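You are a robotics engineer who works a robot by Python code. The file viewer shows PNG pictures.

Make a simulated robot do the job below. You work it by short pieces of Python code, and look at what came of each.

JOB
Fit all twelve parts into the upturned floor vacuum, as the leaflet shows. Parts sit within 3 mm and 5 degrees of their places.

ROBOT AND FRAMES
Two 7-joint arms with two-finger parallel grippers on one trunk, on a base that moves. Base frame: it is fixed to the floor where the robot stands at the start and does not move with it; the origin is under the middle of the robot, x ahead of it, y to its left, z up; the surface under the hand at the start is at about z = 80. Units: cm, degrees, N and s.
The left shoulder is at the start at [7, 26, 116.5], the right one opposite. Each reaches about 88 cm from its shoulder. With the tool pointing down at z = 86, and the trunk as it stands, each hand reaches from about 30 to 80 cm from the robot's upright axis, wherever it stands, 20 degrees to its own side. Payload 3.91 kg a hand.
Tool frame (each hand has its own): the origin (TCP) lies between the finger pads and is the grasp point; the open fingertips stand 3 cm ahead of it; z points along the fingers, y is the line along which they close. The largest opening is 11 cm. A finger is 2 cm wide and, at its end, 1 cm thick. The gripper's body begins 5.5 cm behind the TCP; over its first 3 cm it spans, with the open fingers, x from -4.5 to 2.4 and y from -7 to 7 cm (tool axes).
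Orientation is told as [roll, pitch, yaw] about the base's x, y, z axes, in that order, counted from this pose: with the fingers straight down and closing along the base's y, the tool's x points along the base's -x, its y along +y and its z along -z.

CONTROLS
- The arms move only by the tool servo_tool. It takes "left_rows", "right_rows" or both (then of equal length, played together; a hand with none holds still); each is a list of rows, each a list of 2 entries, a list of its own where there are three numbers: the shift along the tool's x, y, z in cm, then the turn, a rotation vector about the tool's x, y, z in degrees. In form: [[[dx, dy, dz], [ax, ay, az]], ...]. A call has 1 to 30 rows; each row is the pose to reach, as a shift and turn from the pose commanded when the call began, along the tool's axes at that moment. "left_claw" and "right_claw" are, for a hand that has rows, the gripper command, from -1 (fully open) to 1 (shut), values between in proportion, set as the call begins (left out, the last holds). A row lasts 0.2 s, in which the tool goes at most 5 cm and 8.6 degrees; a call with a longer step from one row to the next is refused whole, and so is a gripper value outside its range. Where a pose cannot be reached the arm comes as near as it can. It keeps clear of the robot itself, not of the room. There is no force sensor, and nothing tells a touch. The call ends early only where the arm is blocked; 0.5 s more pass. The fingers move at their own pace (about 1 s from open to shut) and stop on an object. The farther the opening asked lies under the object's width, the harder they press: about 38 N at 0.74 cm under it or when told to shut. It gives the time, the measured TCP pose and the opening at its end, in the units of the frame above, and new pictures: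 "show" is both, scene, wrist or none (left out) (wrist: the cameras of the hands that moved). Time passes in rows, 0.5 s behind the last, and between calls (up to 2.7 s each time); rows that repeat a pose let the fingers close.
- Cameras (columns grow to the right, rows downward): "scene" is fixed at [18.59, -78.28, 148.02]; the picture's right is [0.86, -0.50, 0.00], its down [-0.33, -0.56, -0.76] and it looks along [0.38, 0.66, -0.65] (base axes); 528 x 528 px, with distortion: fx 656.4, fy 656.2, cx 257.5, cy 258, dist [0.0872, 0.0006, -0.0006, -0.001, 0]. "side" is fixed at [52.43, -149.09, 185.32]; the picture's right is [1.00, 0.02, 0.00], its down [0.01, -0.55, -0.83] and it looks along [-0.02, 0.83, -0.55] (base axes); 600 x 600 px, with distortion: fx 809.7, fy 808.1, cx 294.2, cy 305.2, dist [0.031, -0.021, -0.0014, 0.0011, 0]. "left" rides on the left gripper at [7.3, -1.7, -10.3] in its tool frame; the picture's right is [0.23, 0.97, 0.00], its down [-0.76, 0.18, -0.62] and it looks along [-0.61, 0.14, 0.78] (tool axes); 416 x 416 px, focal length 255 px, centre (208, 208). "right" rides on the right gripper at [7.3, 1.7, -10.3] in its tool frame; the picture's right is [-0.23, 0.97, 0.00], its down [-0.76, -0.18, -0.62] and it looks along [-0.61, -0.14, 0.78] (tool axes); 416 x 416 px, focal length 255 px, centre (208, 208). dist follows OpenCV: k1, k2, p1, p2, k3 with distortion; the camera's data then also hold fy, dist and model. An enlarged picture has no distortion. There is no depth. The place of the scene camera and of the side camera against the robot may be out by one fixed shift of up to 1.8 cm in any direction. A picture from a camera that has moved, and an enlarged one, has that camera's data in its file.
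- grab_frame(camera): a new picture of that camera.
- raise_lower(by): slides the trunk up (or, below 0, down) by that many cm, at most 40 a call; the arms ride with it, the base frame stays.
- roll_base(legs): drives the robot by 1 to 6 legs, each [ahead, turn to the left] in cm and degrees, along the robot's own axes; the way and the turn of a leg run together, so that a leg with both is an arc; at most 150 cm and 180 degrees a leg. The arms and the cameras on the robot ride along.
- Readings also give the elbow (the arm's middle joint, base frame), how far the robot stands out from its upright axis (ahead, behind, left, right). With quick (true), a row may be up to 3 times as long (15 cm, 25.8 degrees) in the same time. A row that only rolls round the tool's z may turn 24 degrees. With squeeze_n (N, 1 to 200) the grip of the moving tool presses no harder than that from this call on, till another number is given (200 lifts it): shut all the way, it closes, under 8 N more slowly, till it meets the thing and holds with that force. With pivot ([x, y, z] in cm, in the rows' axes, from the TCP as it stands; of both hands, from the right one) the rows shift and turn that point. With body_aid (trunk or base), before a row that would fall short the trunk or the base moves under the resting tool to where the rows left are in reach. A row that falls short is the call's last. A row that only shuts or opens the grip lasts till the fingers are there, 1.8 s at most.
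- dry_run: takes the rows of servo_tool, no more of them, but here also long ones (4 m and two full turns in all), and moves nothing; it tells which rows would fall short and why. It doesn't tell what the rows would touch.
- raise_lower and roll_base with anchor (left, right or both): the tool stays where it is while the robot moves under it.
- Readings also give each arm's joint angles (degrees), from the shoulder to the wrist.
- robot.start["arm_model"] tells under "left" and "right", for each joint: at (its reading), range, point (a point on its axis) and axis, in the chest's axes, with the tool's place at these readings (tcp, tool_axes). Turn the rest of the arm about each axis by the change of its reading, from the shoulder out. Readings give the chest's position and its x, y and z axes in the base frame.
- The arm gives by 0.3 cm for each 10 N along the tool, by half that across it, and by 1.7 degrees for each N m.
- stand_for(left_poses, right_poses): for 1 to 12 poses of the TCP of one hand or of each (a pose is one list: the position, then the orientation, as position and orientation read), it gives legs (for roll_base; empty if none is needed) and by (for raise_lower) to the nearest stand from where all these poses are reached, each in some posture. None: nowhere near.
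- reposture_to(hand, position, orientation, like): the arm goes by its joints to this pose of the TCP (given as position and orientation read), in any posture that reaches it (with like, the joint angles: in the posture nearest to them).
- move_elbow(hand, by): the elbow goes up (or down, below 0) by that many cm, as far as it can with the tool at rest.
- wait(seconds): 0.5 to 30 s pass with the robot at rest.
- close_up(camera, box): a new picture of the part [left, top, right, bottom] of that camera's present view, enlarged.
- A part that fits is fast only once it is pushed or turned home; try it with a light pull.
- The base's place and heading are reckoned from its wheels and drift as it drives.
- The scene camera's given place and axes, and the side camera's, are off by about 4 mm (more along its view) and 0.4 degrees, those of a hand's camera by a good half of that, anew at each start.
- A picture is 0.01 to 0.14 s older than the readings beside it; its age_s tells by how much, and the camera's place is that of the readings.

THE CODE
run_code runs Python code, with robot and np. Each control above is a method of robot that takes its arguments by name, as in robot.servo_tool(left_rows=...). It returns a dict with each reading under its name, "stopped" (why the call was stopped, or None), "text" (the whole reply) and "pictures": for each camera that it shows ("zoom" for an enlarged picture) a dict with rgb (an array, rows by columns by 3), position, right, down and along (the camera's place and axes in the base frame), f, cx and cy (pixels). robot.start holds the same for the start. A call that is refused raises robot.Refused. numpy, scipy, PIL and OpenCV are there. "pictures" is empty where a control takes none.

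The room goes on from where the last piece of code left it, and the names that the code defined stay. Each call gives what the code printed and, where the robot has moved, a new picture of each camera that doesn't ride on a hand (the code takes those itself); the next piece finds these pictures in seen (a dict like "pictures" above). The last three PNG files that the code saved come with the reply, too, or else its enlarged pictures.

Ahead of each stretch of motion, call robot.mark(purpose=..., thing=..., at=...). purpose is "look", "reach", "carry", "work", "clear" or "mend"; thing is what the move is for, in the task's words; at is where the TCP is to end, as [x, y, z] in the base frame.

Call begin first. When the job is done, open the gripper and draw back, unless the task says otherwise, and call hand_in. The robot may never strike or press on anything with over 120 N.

Request:
begin()

```text
The code runs in /workdir/runs/start0.
time_s: 0.0
left_position: [54.89, 26.58, 113.11]
left_orientation: [-0.1, 0.0, 0.0]
left_grip_width: 11.0
left_joint angles: [131.3, 26.1, -119.1, 87.8, -83.6, 36.6, 144.2]
left_elbow: [34.47, 40.19, 138.7]
right_position: [34.81, -16.75, 115.26]
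right_orientation: [0.1, -0.2, 0.0]
right_grip_width: 11.03
right_joint angles: [133.1, 29.2, -85.9, 131.7, -81.0, 44.4, -162.3]
right_elbow: [32.1, -41.87, 140.17]
trunk travel left (down, up): [-67.5, 26.5]
robot x, y, heading: [-0.17, 0.14, -0.1]
stands out: [60.3, 28.4, 48.4, 48.1]
chest position: [0.02, -0.01, 116.44]
chest axes: [[1.0, 0.0, -0.0002], [0.0, 1.0, 0.0], [0.0002, 0.0, 1.0]]
at 0 s; pictures: scene, side
```

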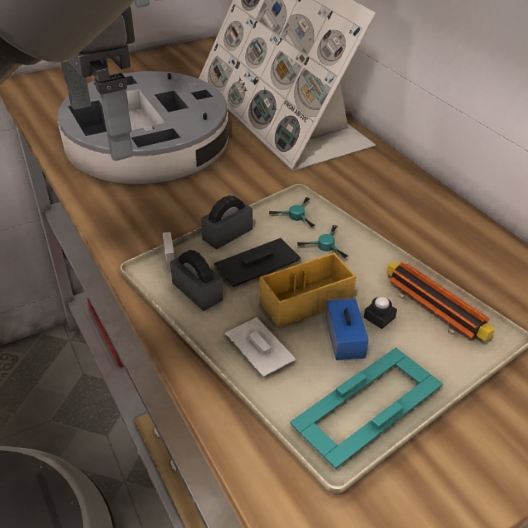

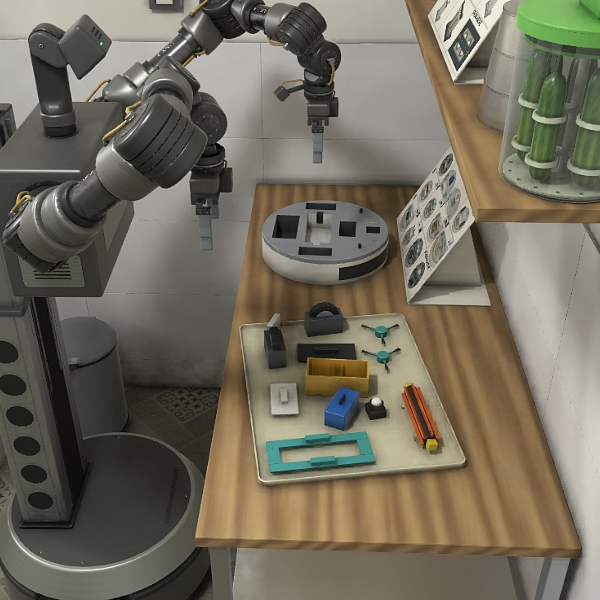

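```python
from PIL import Image
import cv2
print(robot.start.keys())
print(robot.start['arm_model'])
def save(p,name,scale=1):
    im=Image.fromarray(p['rgb'] if isinstance(p,dict) else p)
    if scale!=1: im=im.resize((int(im.width*scale),int(im.height*scale)),Image.LANCZOS)
    im.save(name)
r=robot.close_up(camera='scene',box=[195,0,385,190]); 
print(r.keys()); p=r['pictures']['zoom']; print({k:(v if k!='rgb' else v.shape) for k,v in p.items()})
save(p,'a.png',2)
r=robot.grab_frame(camera='left'); save(r['pictures']['left'],'b.png',2)
r=robot.grab_frame(camera='right'); save(r['pictures']['right'],'c.png',2)
```

```text
dict_keys(['stopped', 'text', 'time_s', 'left_position', 'left_orientation', 'left_grip_width', 'left_joint angles', 'left_elbow', 'right_position', 'right_orientation', 'right_grip_width', 'right_joint angles', 'right_elbow', 'trunk travel left (down, up)', 'robot x, y, heading', 'stands out', 'chest position', 'chest axes', 'pictures', 'arm_model'])
{'left': {'at': [131.28, 26.1, -119.06, 87.82, -83.65, 36.6, 144.21], 'range': [[-66.0, 170.0], [-23.0, 147.0], [-147.0, 147.0], [2.0, 144.0], [-84.0, 84.0], [-115.0, 115.0], [-172.0, 172.0]], 'point': [[6.98, 18.78, 0.01], [6.98, 26.01, 0.01], [14.64, 31.01, 6.74], [34.41, 40.22, 22.09], [51.15, 23.86, 21.88], [54.9, 26.57, 15.66], [54.91, 26.57, 10.16]], 'axis': [[0.0, -1.0, 0.0], [-0.6598, 0.0, 0.7514], [-0.6748, -0.4399, -0.5926], [0.4162, 0.4362, -0.7978], [-0.6511, -0.4694, -0.5964], [-0.5847, 0.8112, -0.0001], [-0.0002, 0.0, 1.0]], 'slides': [False, False, False, False, False, False, False], 'tcp': [54.91, 26.57, -3.34], 'tool_axes': [[-1.0, 0.0001, -0.0002], [0.0001, 1.0, 0.0], [0.0002, 0.0, -1.0]]}, 'right': {'at': [133.1, 29.15, -85.91, 131.68, -81.0, 44.41, -162.32], 'range': [[-66.0, 170.0],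 [-23.0, 147.0], [-147.0, 147.0], [2.0, 144.0], [-84.0, 84.0], [-115.0, 115.0], [-172.0, 172.0]], 'point': [[6.98, -18.78, 0.01], [6.98, -26.02, 0.01], [14.22, -31.55, 6.78], [32.06, -41.75, 23.78], [29.63, -18.46, 23.4], [34.8, -16.81, 17.88], [34.81, -16.79, 12.38]], 'axis': [[0.0, -1.0, 0.0], [0.6833, 0.0, -0.7301], [0.6376, -0.4871, 0.5968], [-0.707, -0.0624, 0.7045], [0.6797, 0.2155, 0.7012], [-0.3037, 0.9528, 0.0016], [0.0014, 0.0021, -1.0]], 'slides': [False, False, False, False, False, False, False], 'tcp': [34.83, -16.77, -1.12], 'tool_axes': [[-1.0, 0.0, -0.0014], [0.0, 1.0, 0.0021], [0.0014, 0.0021, -1.0]]}}
dict_keys(['stopped', 'text', '2.79 times; it has an f, cx and cy of its own', 'pictures'])
{'position': array([ 18.59, -78.28, 148.02]), 'right': array([ 0.8639, -0.5036,  0.    ]), 'down': array([-0.3262, -0.5596, -0.7619]), 'along': array([ 0.3837,  0.6582, -0.6477]), 'f': 1830.0, 'cx': 173.7, 'cy': 713.2, 'age_s': 0.127, 'rgb': (528, 528, 3)}
at 0 s; pictures: a.png, b.png, c.png
```

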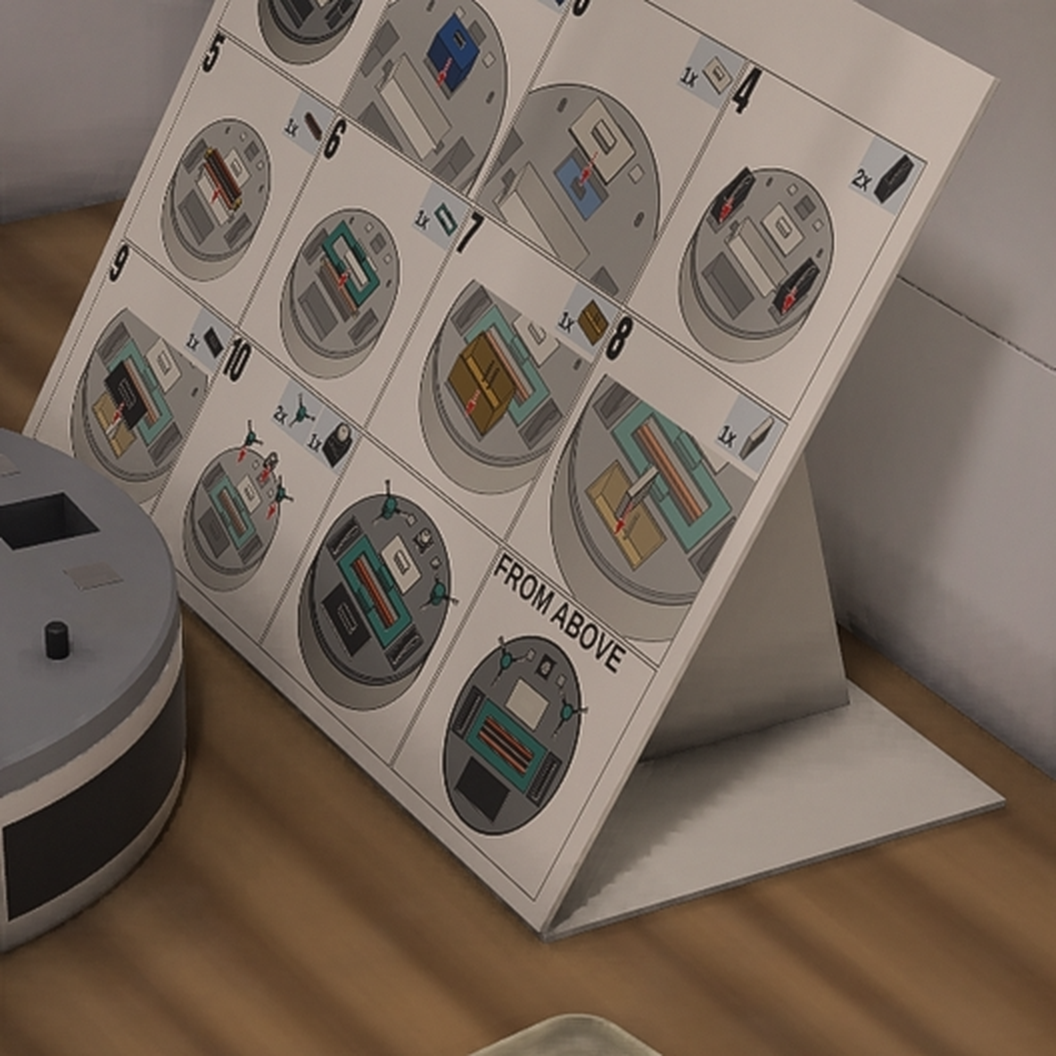

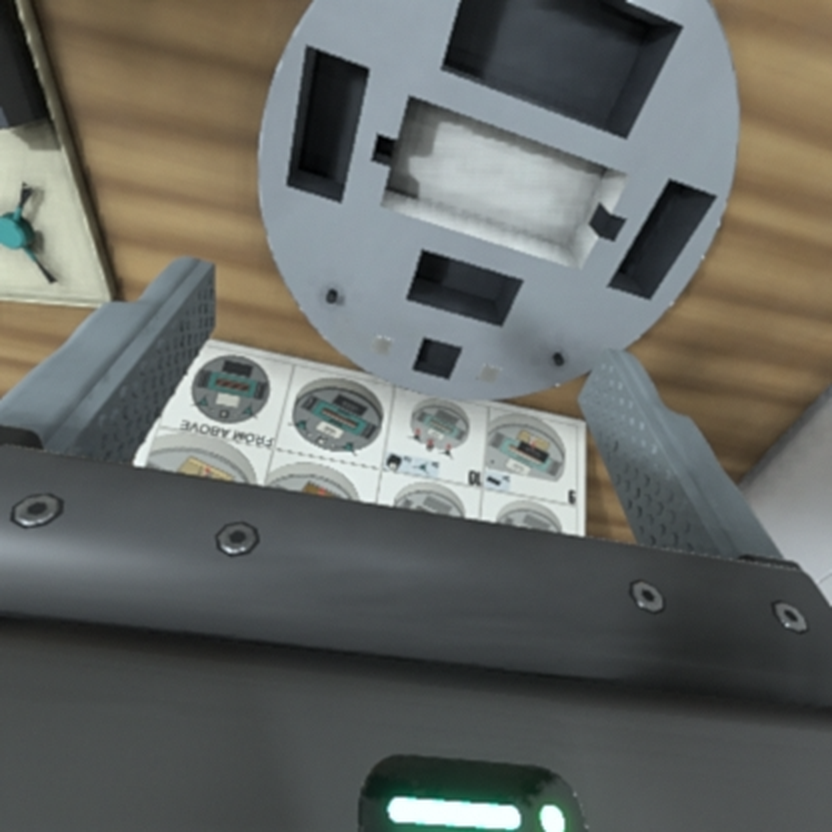

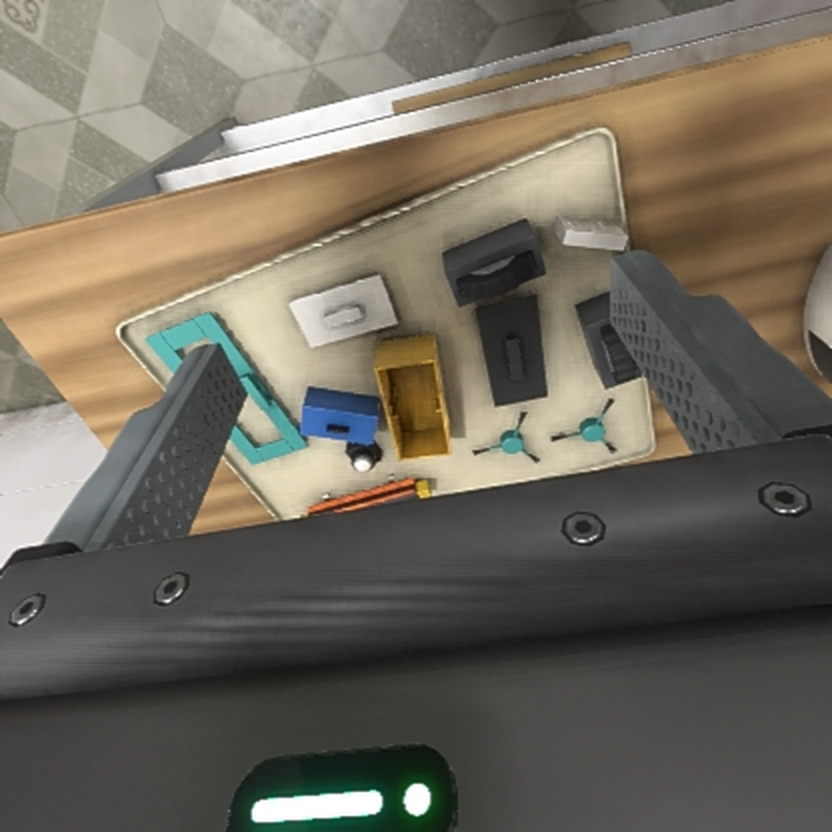

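```python
def zoom(cam,box,name=None,scale=2):
    r=robot.close_up(camera=cam,box=[int(b) for b in box]); p=r['pictures']['zoom']
    if name: save(p,name,scale)
    return p
zoom('scene',[205,0,295,90],'a.png')
zoom('scene',[270,10,360,100],'b.png')
zoom('side',[385,140,505,300],'c.png')
```

```text
at 0 s; pictures: a.png, b.png, c.png
```

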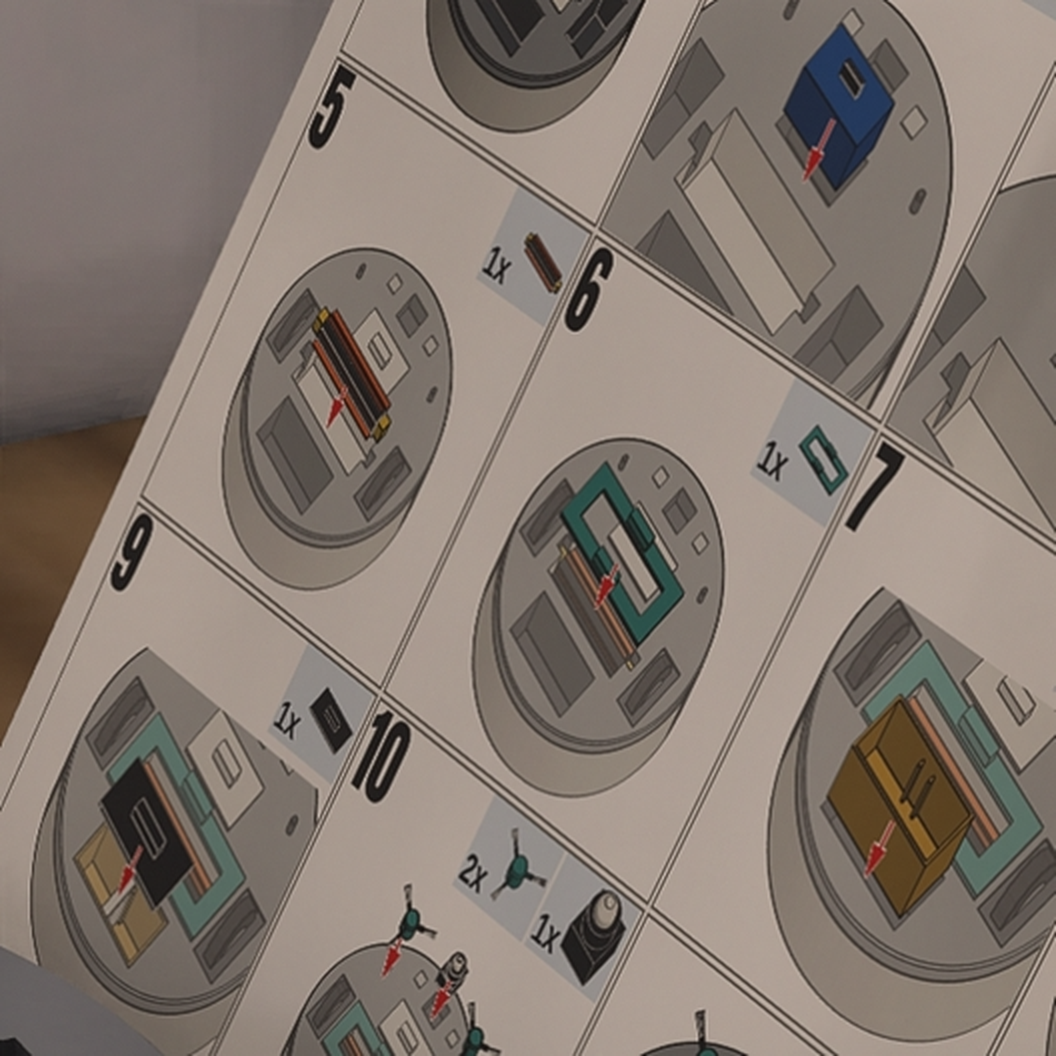

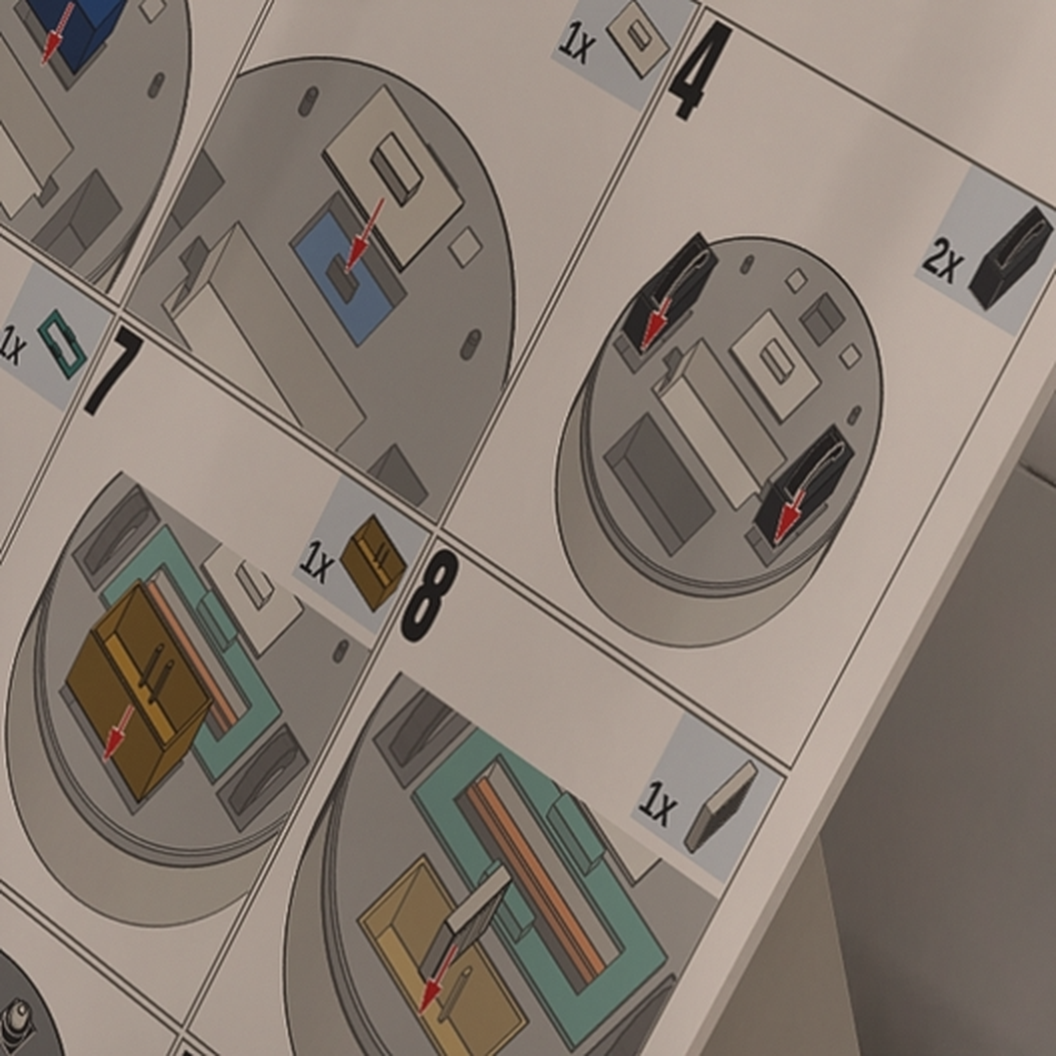

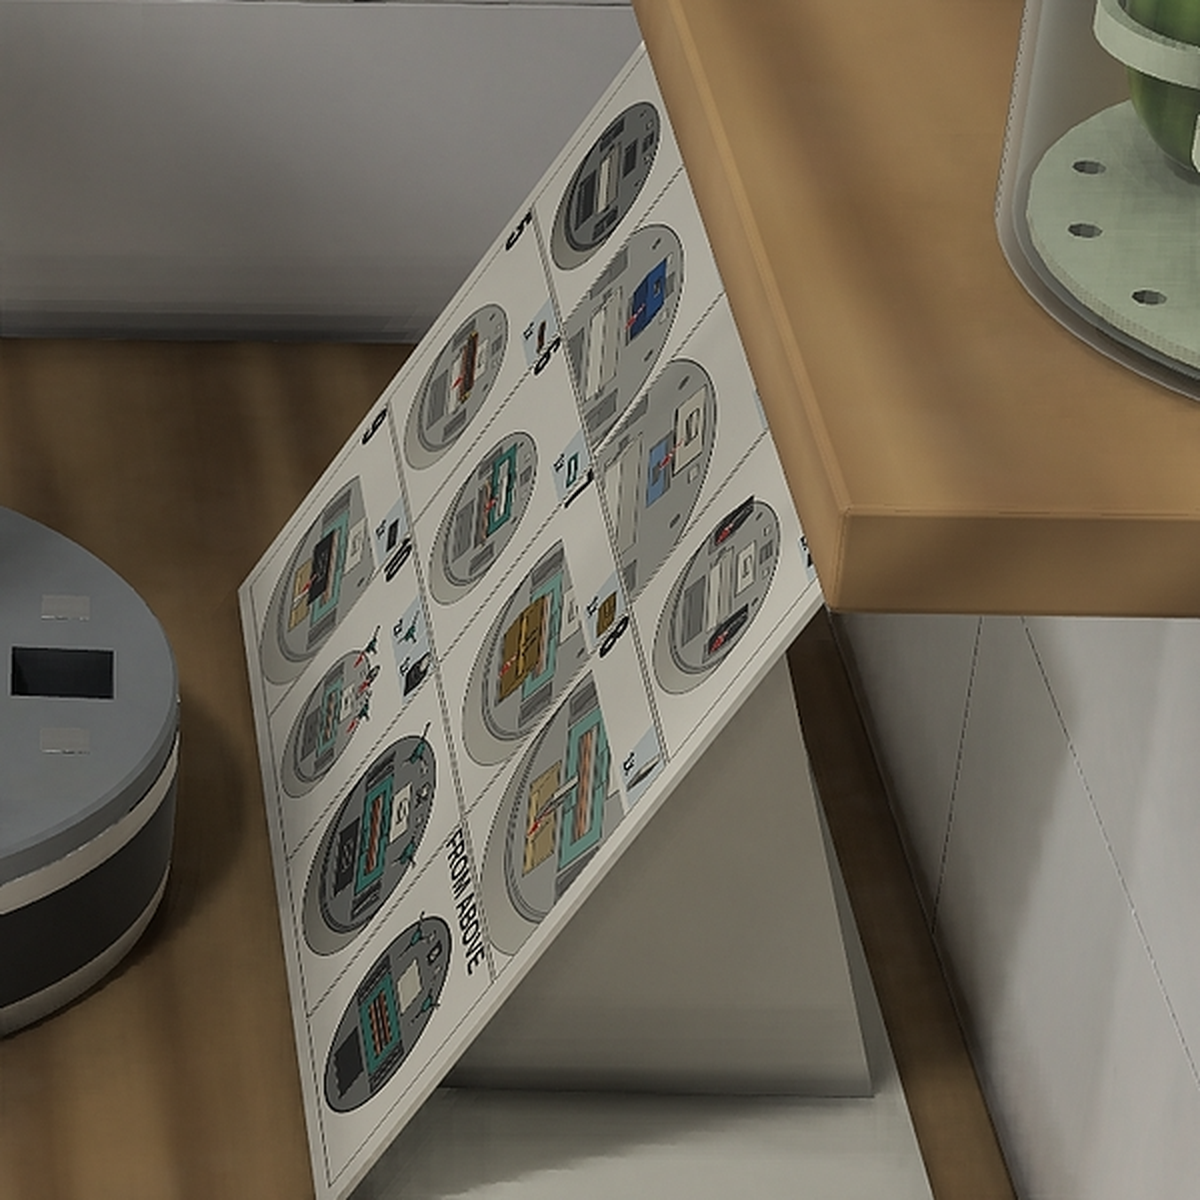

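```python
zoom('scene',[225,70,315,160],'a.png')
zoom('scene',[150,180,360,390],'b.png')
zoom('scene',[290,240,510,480],'c.png')
```

```text
at 0 s; pictures: a.png, b.png, c.png
```

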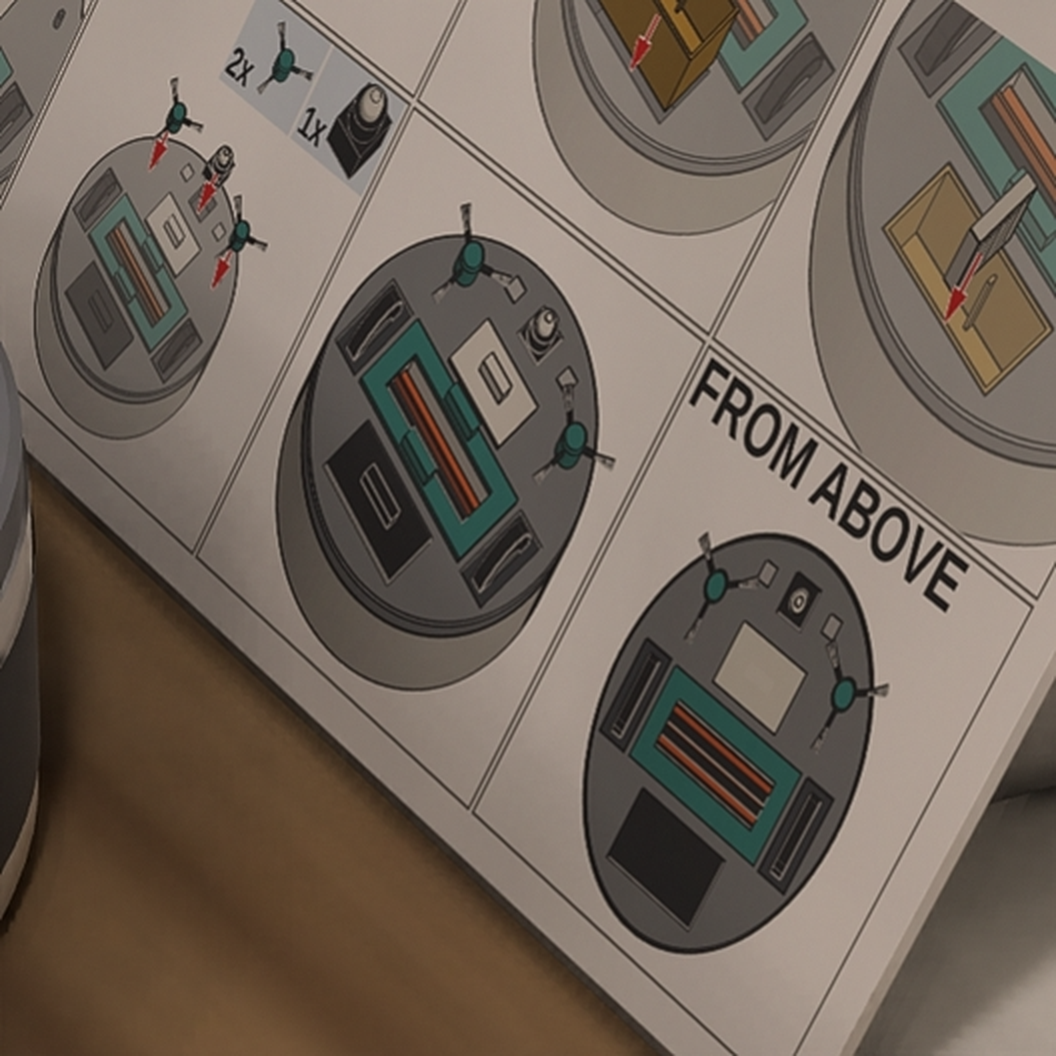

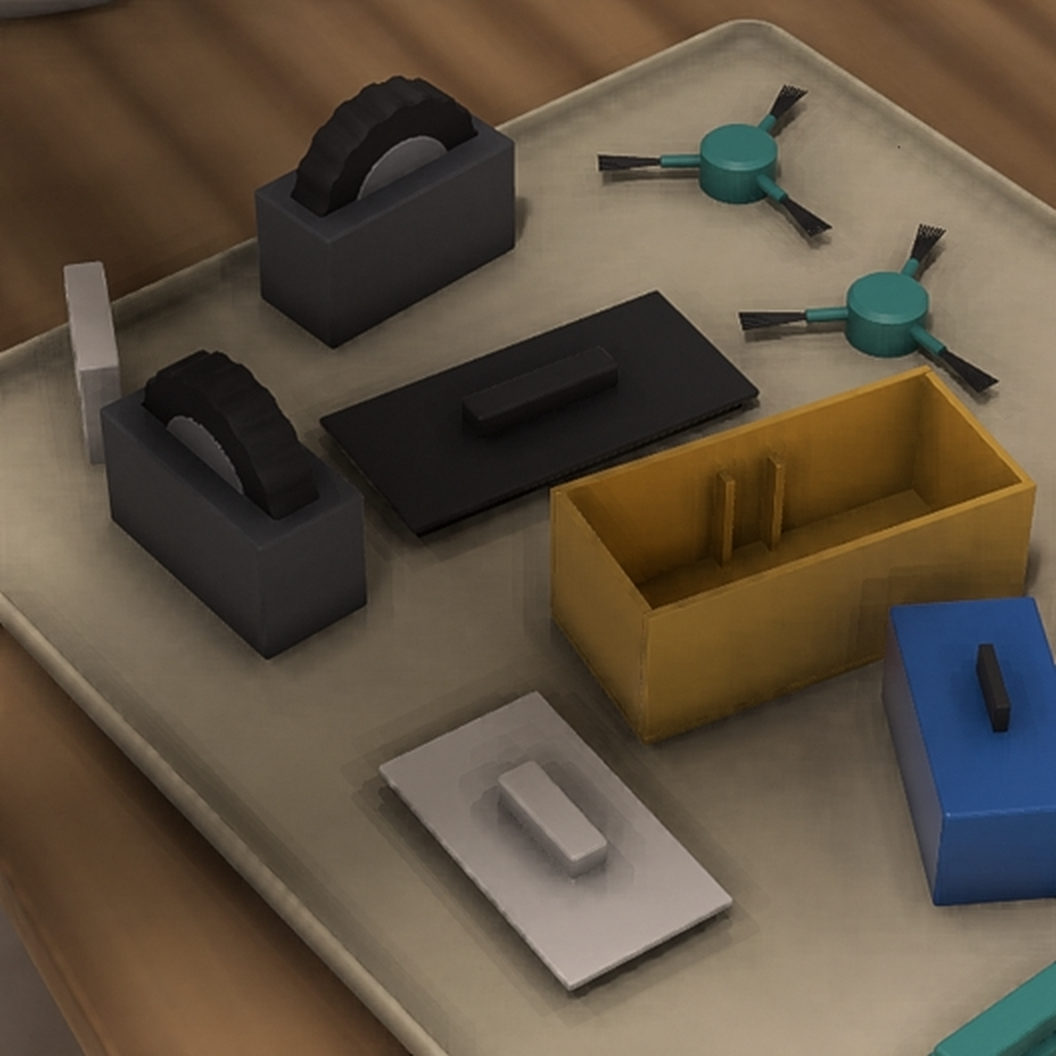

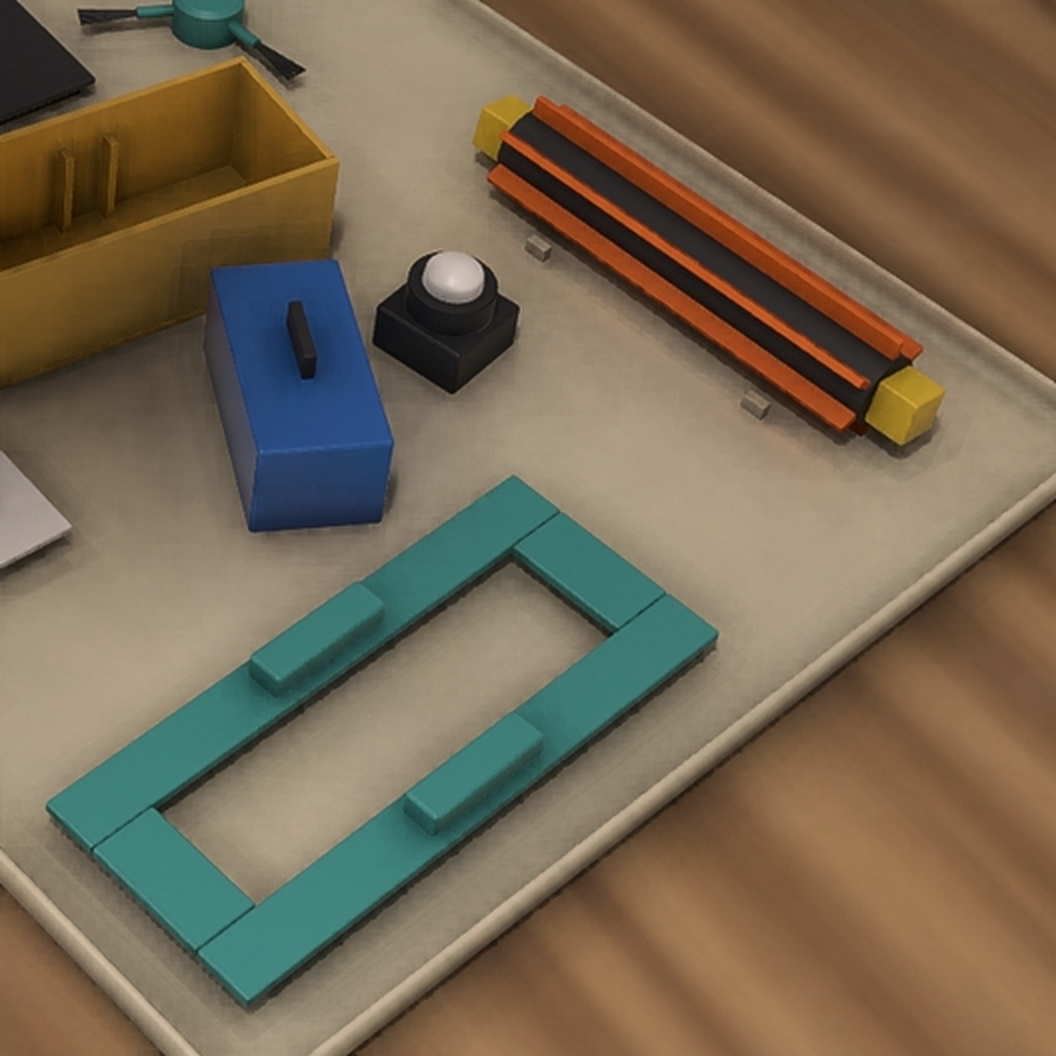

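```python
zoom('side',[250,290,410,450],'a.png')
zoom('side',[255,170,400,315],'b.png')
zoom('side',[300,340,470,510],'c.png')
```

```text
at 0 s; pictures: a.png, b.png, c.png
```

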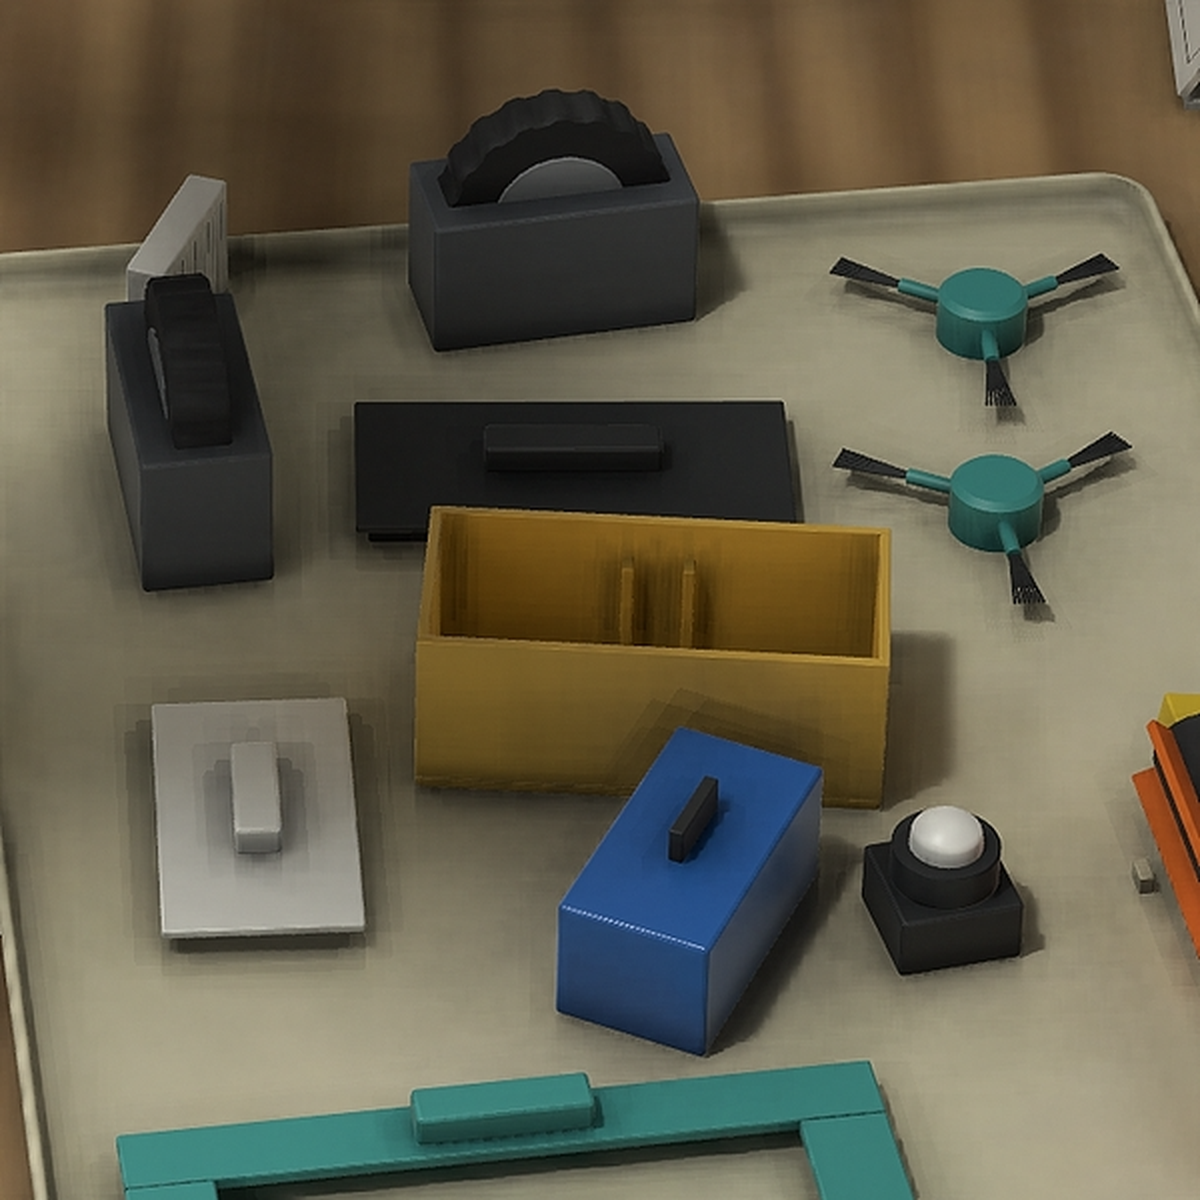

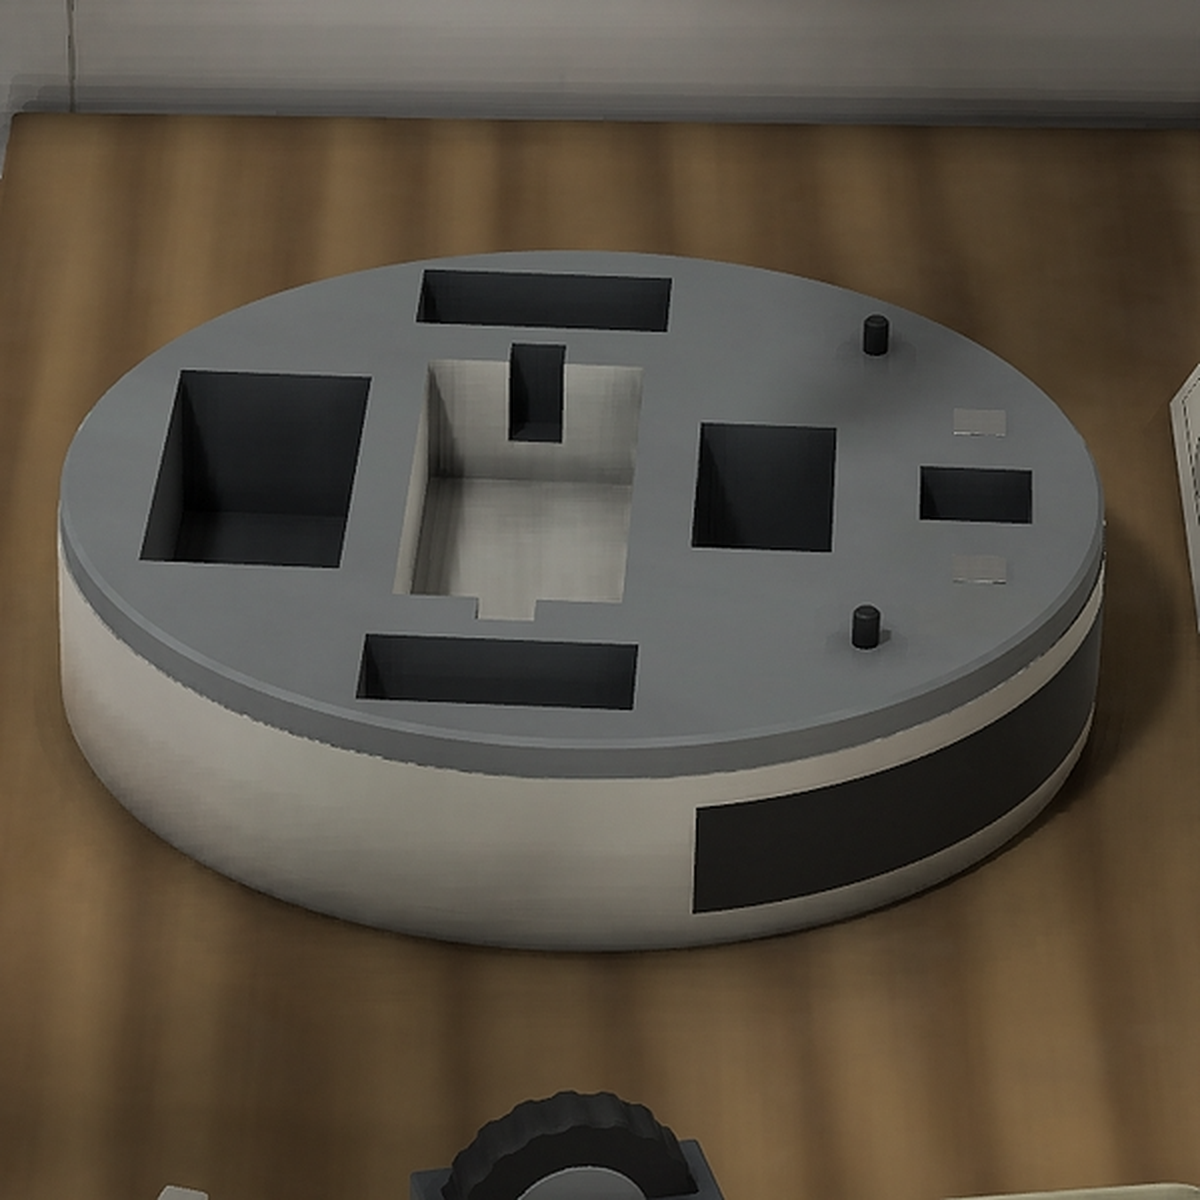

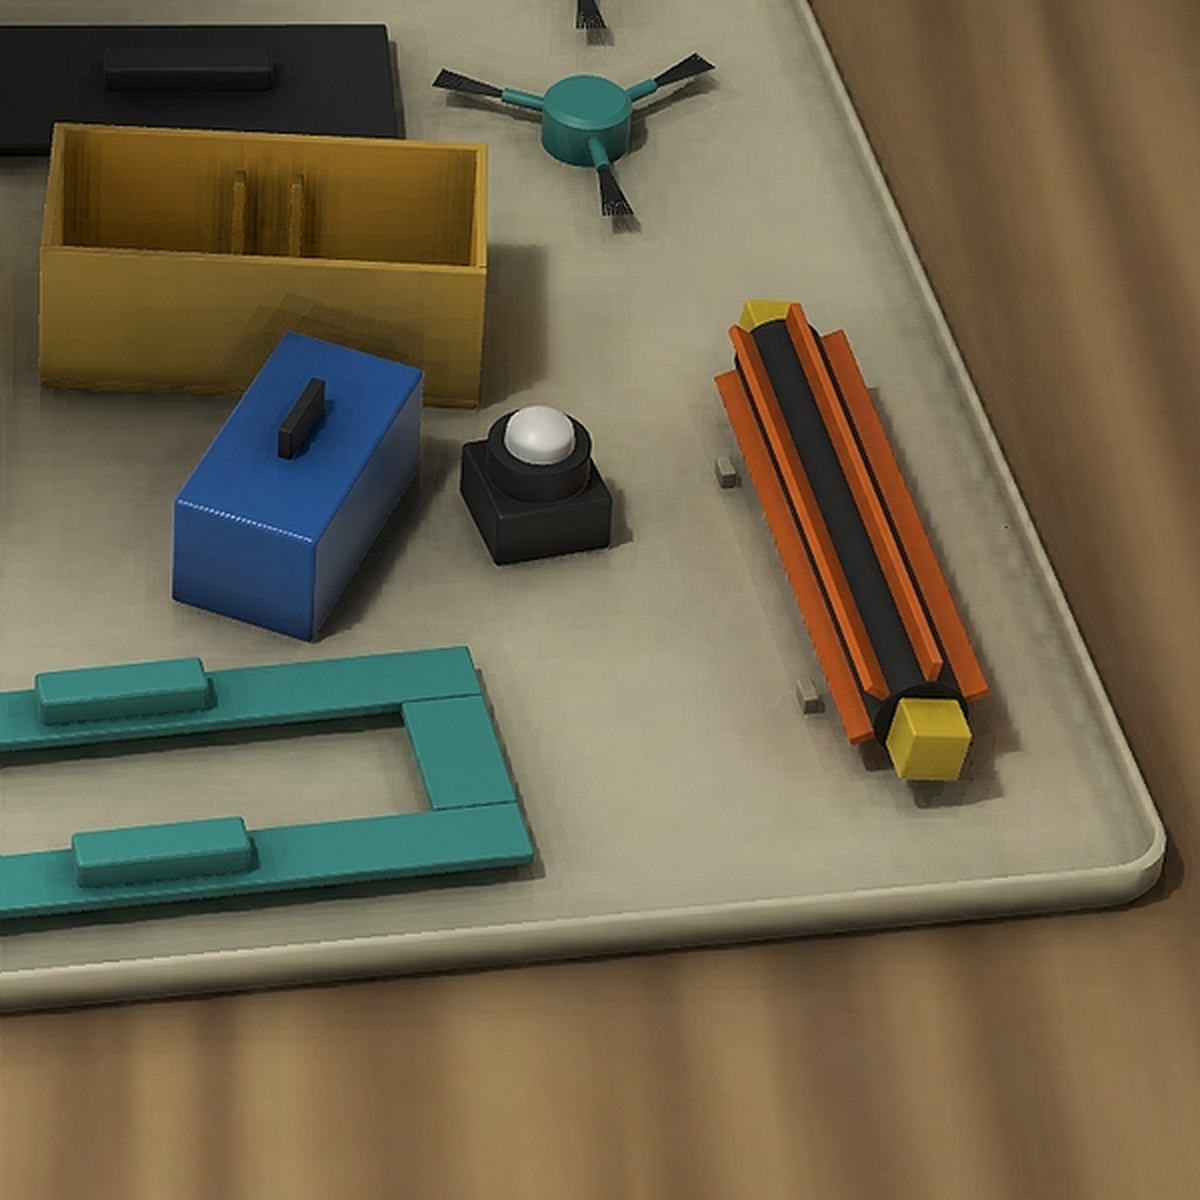

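```python
import time, pickle
from scipy.spatial.transform import Rotation as Rot
from scipy.optimize import least_squares
SZ={'scene':528,'side':600,'left':416,'right':416}
def mosaic(cam,box,Z=4):
    """virtual pinhole picture of box at zoom Z"""
    n=SZ[cam]; t=int(n/Z)
    l,tp,r,b=box
    step=t-8
    xs=list(range(l,max(r-8,l+1),step)); ys=list(range(tp,max(b-8,tp+1),step))
    tiles=[]
    for y in ys:
        for x in xs:
            x0=min(x,n-t); y0=min(y,n-t)
            tiles.append(robot.close_up(camera=cam,box=[x0,y0,x0+t,y0+t])['pictures']['zoom'])
    F=np.median([p['f'] for p in tiles])
    # extents in normalised coords
    ex=np.array([[(0-p['cx'])/p['f'],(0-p['cy'])/p['f'],(p['rgb'].shape[1]-1-p['cx'])/p['f'],(p['rgb'].shape[0]-1-p['cy'])/p['f']] for p in tiles])
    u0,v0=ex[:,0].min(),ex[:,1].min(); u1,v1=ex[:,2].max(),ex[:,3].max()
    W=int((u1-u0)*F)+1;H=int((v1-v0)*F)+1
    cx=-u0*F;cy=-v0*F
    acc=np.zeros((H,W,3),np.float32); wt=np.zeros((H,W),np.float32)
    for p in tiles:
        s=F/p['f']; M=np.array([[s,0,cx-p['cx']*s],[0,s,cy-p['cy']*s]])
        h,w=p['rgb'].shape[:2]
        m=np.minimum.outer(np.minimum(np.arange(h),np.arange(h)[::-1]),np.minimum(np.arange(w),np.arange(w)[::-1])).astype(np.float32)
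        m=np.clip(m-1,0,12)+1e-3
        im=cv2.warpAffine(p['rgb'].astype(np.float32),M,(W,H),flags=cv2.INTER_CUBIC,borderMode=cv2.BORDER_REPLICATE)
        mm=cv2.warpAffine(m,M,(W,H),flags=cv2.INTER_LINEAR)
        acc+=im*mm[...,None]; wt+=mm
    out=dict(tiles[0]); out['rgb']=np.clip(acc/np.maximum(wt,1e-6)[...,None],0,255).astype(np.uint8)
    out['f']=F;out['cx']=cx;out['cy']=cy;out['cam']=cam
    return out
t0=time.time()
M0={}
M0['left']=mosaic('left',[0,0,416,290],4); print(time.time()-t0)
M0['right']=mosaic('right',[40,40,416,280],5); print(time.time()-t0)
M0['scene']=mosaic('scene',[40,40,528,510],5); print(time.time()-t0)
M0['side']=mosaic('side',[225,170,500,500],6); print(time.time()-t0)
for k,v in M0.items(): print(k,{a:(b if a!='rgb' else b.shape) for a,b in v.items()})
pickle.dump(M0,open('M0.pkl','wb'))
save(M0['left'],'a.png'); save(M0['right'],'b.png')
```

```text
7.726036548614502
19.747925519943237
45.99213242530823
57.38028860092163
left {'position': array([ 47.61,  25.03, 123.39]), 'right': array([-0.2271,  0.9739,  0.0016]), 'down': array([0.7615, 0.1765, 0.6237]), 'along': array([ 0.6071,  0.1427, -0.7817]), 'f': np.float64(1021.0), 'cx': np.float64(832.0), 'cy': np.float64(832.0), 'age_s': 0.112, 'rgb': (1184, 1664, 3), 'cam': 'left'}
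right {'position': array([ 27.6 , -15.04, 125.54]), 'right': array([0.2283, 0.9736, 0.0024]), 'down': array([ 0.7608, -0.1799,  0.6234]), 'along': array([ 0.6074, -0.1405, -0.7818]), 'f': np.float64(1279.3), 'cx': np.float64(842.0), 'cy': np.float64(842.0), 'age_s': 0.114, 'rgb': (1543, 1884, 3), 'cam': 'right'}
scene {'position': array([ 18.59, -78.28, 148.02]), 'right': array([ 0.8639, -0.5036,  0.    ]), 'down': array([-0.3262, -0.5596, -0.7619]), 'along': array([ 0.3837,  0.6582, -0.6477]), 'f': np.float64(3318.4), 'cx': np.float64(1091.6989699441172), 'cy': np.float64(1094.8063676181846), 'age_s': 0.127, 'rgb': (2447, 2446, 3), 'cam': 'scene'}
side {'position': array([  52.43, -149.09,  185.32]), 'right': array([0.9998, 0.0192, 0.    ]), 'down': array([ 0.0107, -0.554 , -0.8325]), 'along': array([-0.016 ,  0.8323, -0.5541]), 'f': np.float64(4853.4), 'cx': np.float64(415.242227904483), 'cy': np.float64(810.5486751899202), 'age_s': 0.141, 'rgb': (2254, 1700, 3), 'cam': 'side'}
at 0 s; pictures: a.png, b.png
```

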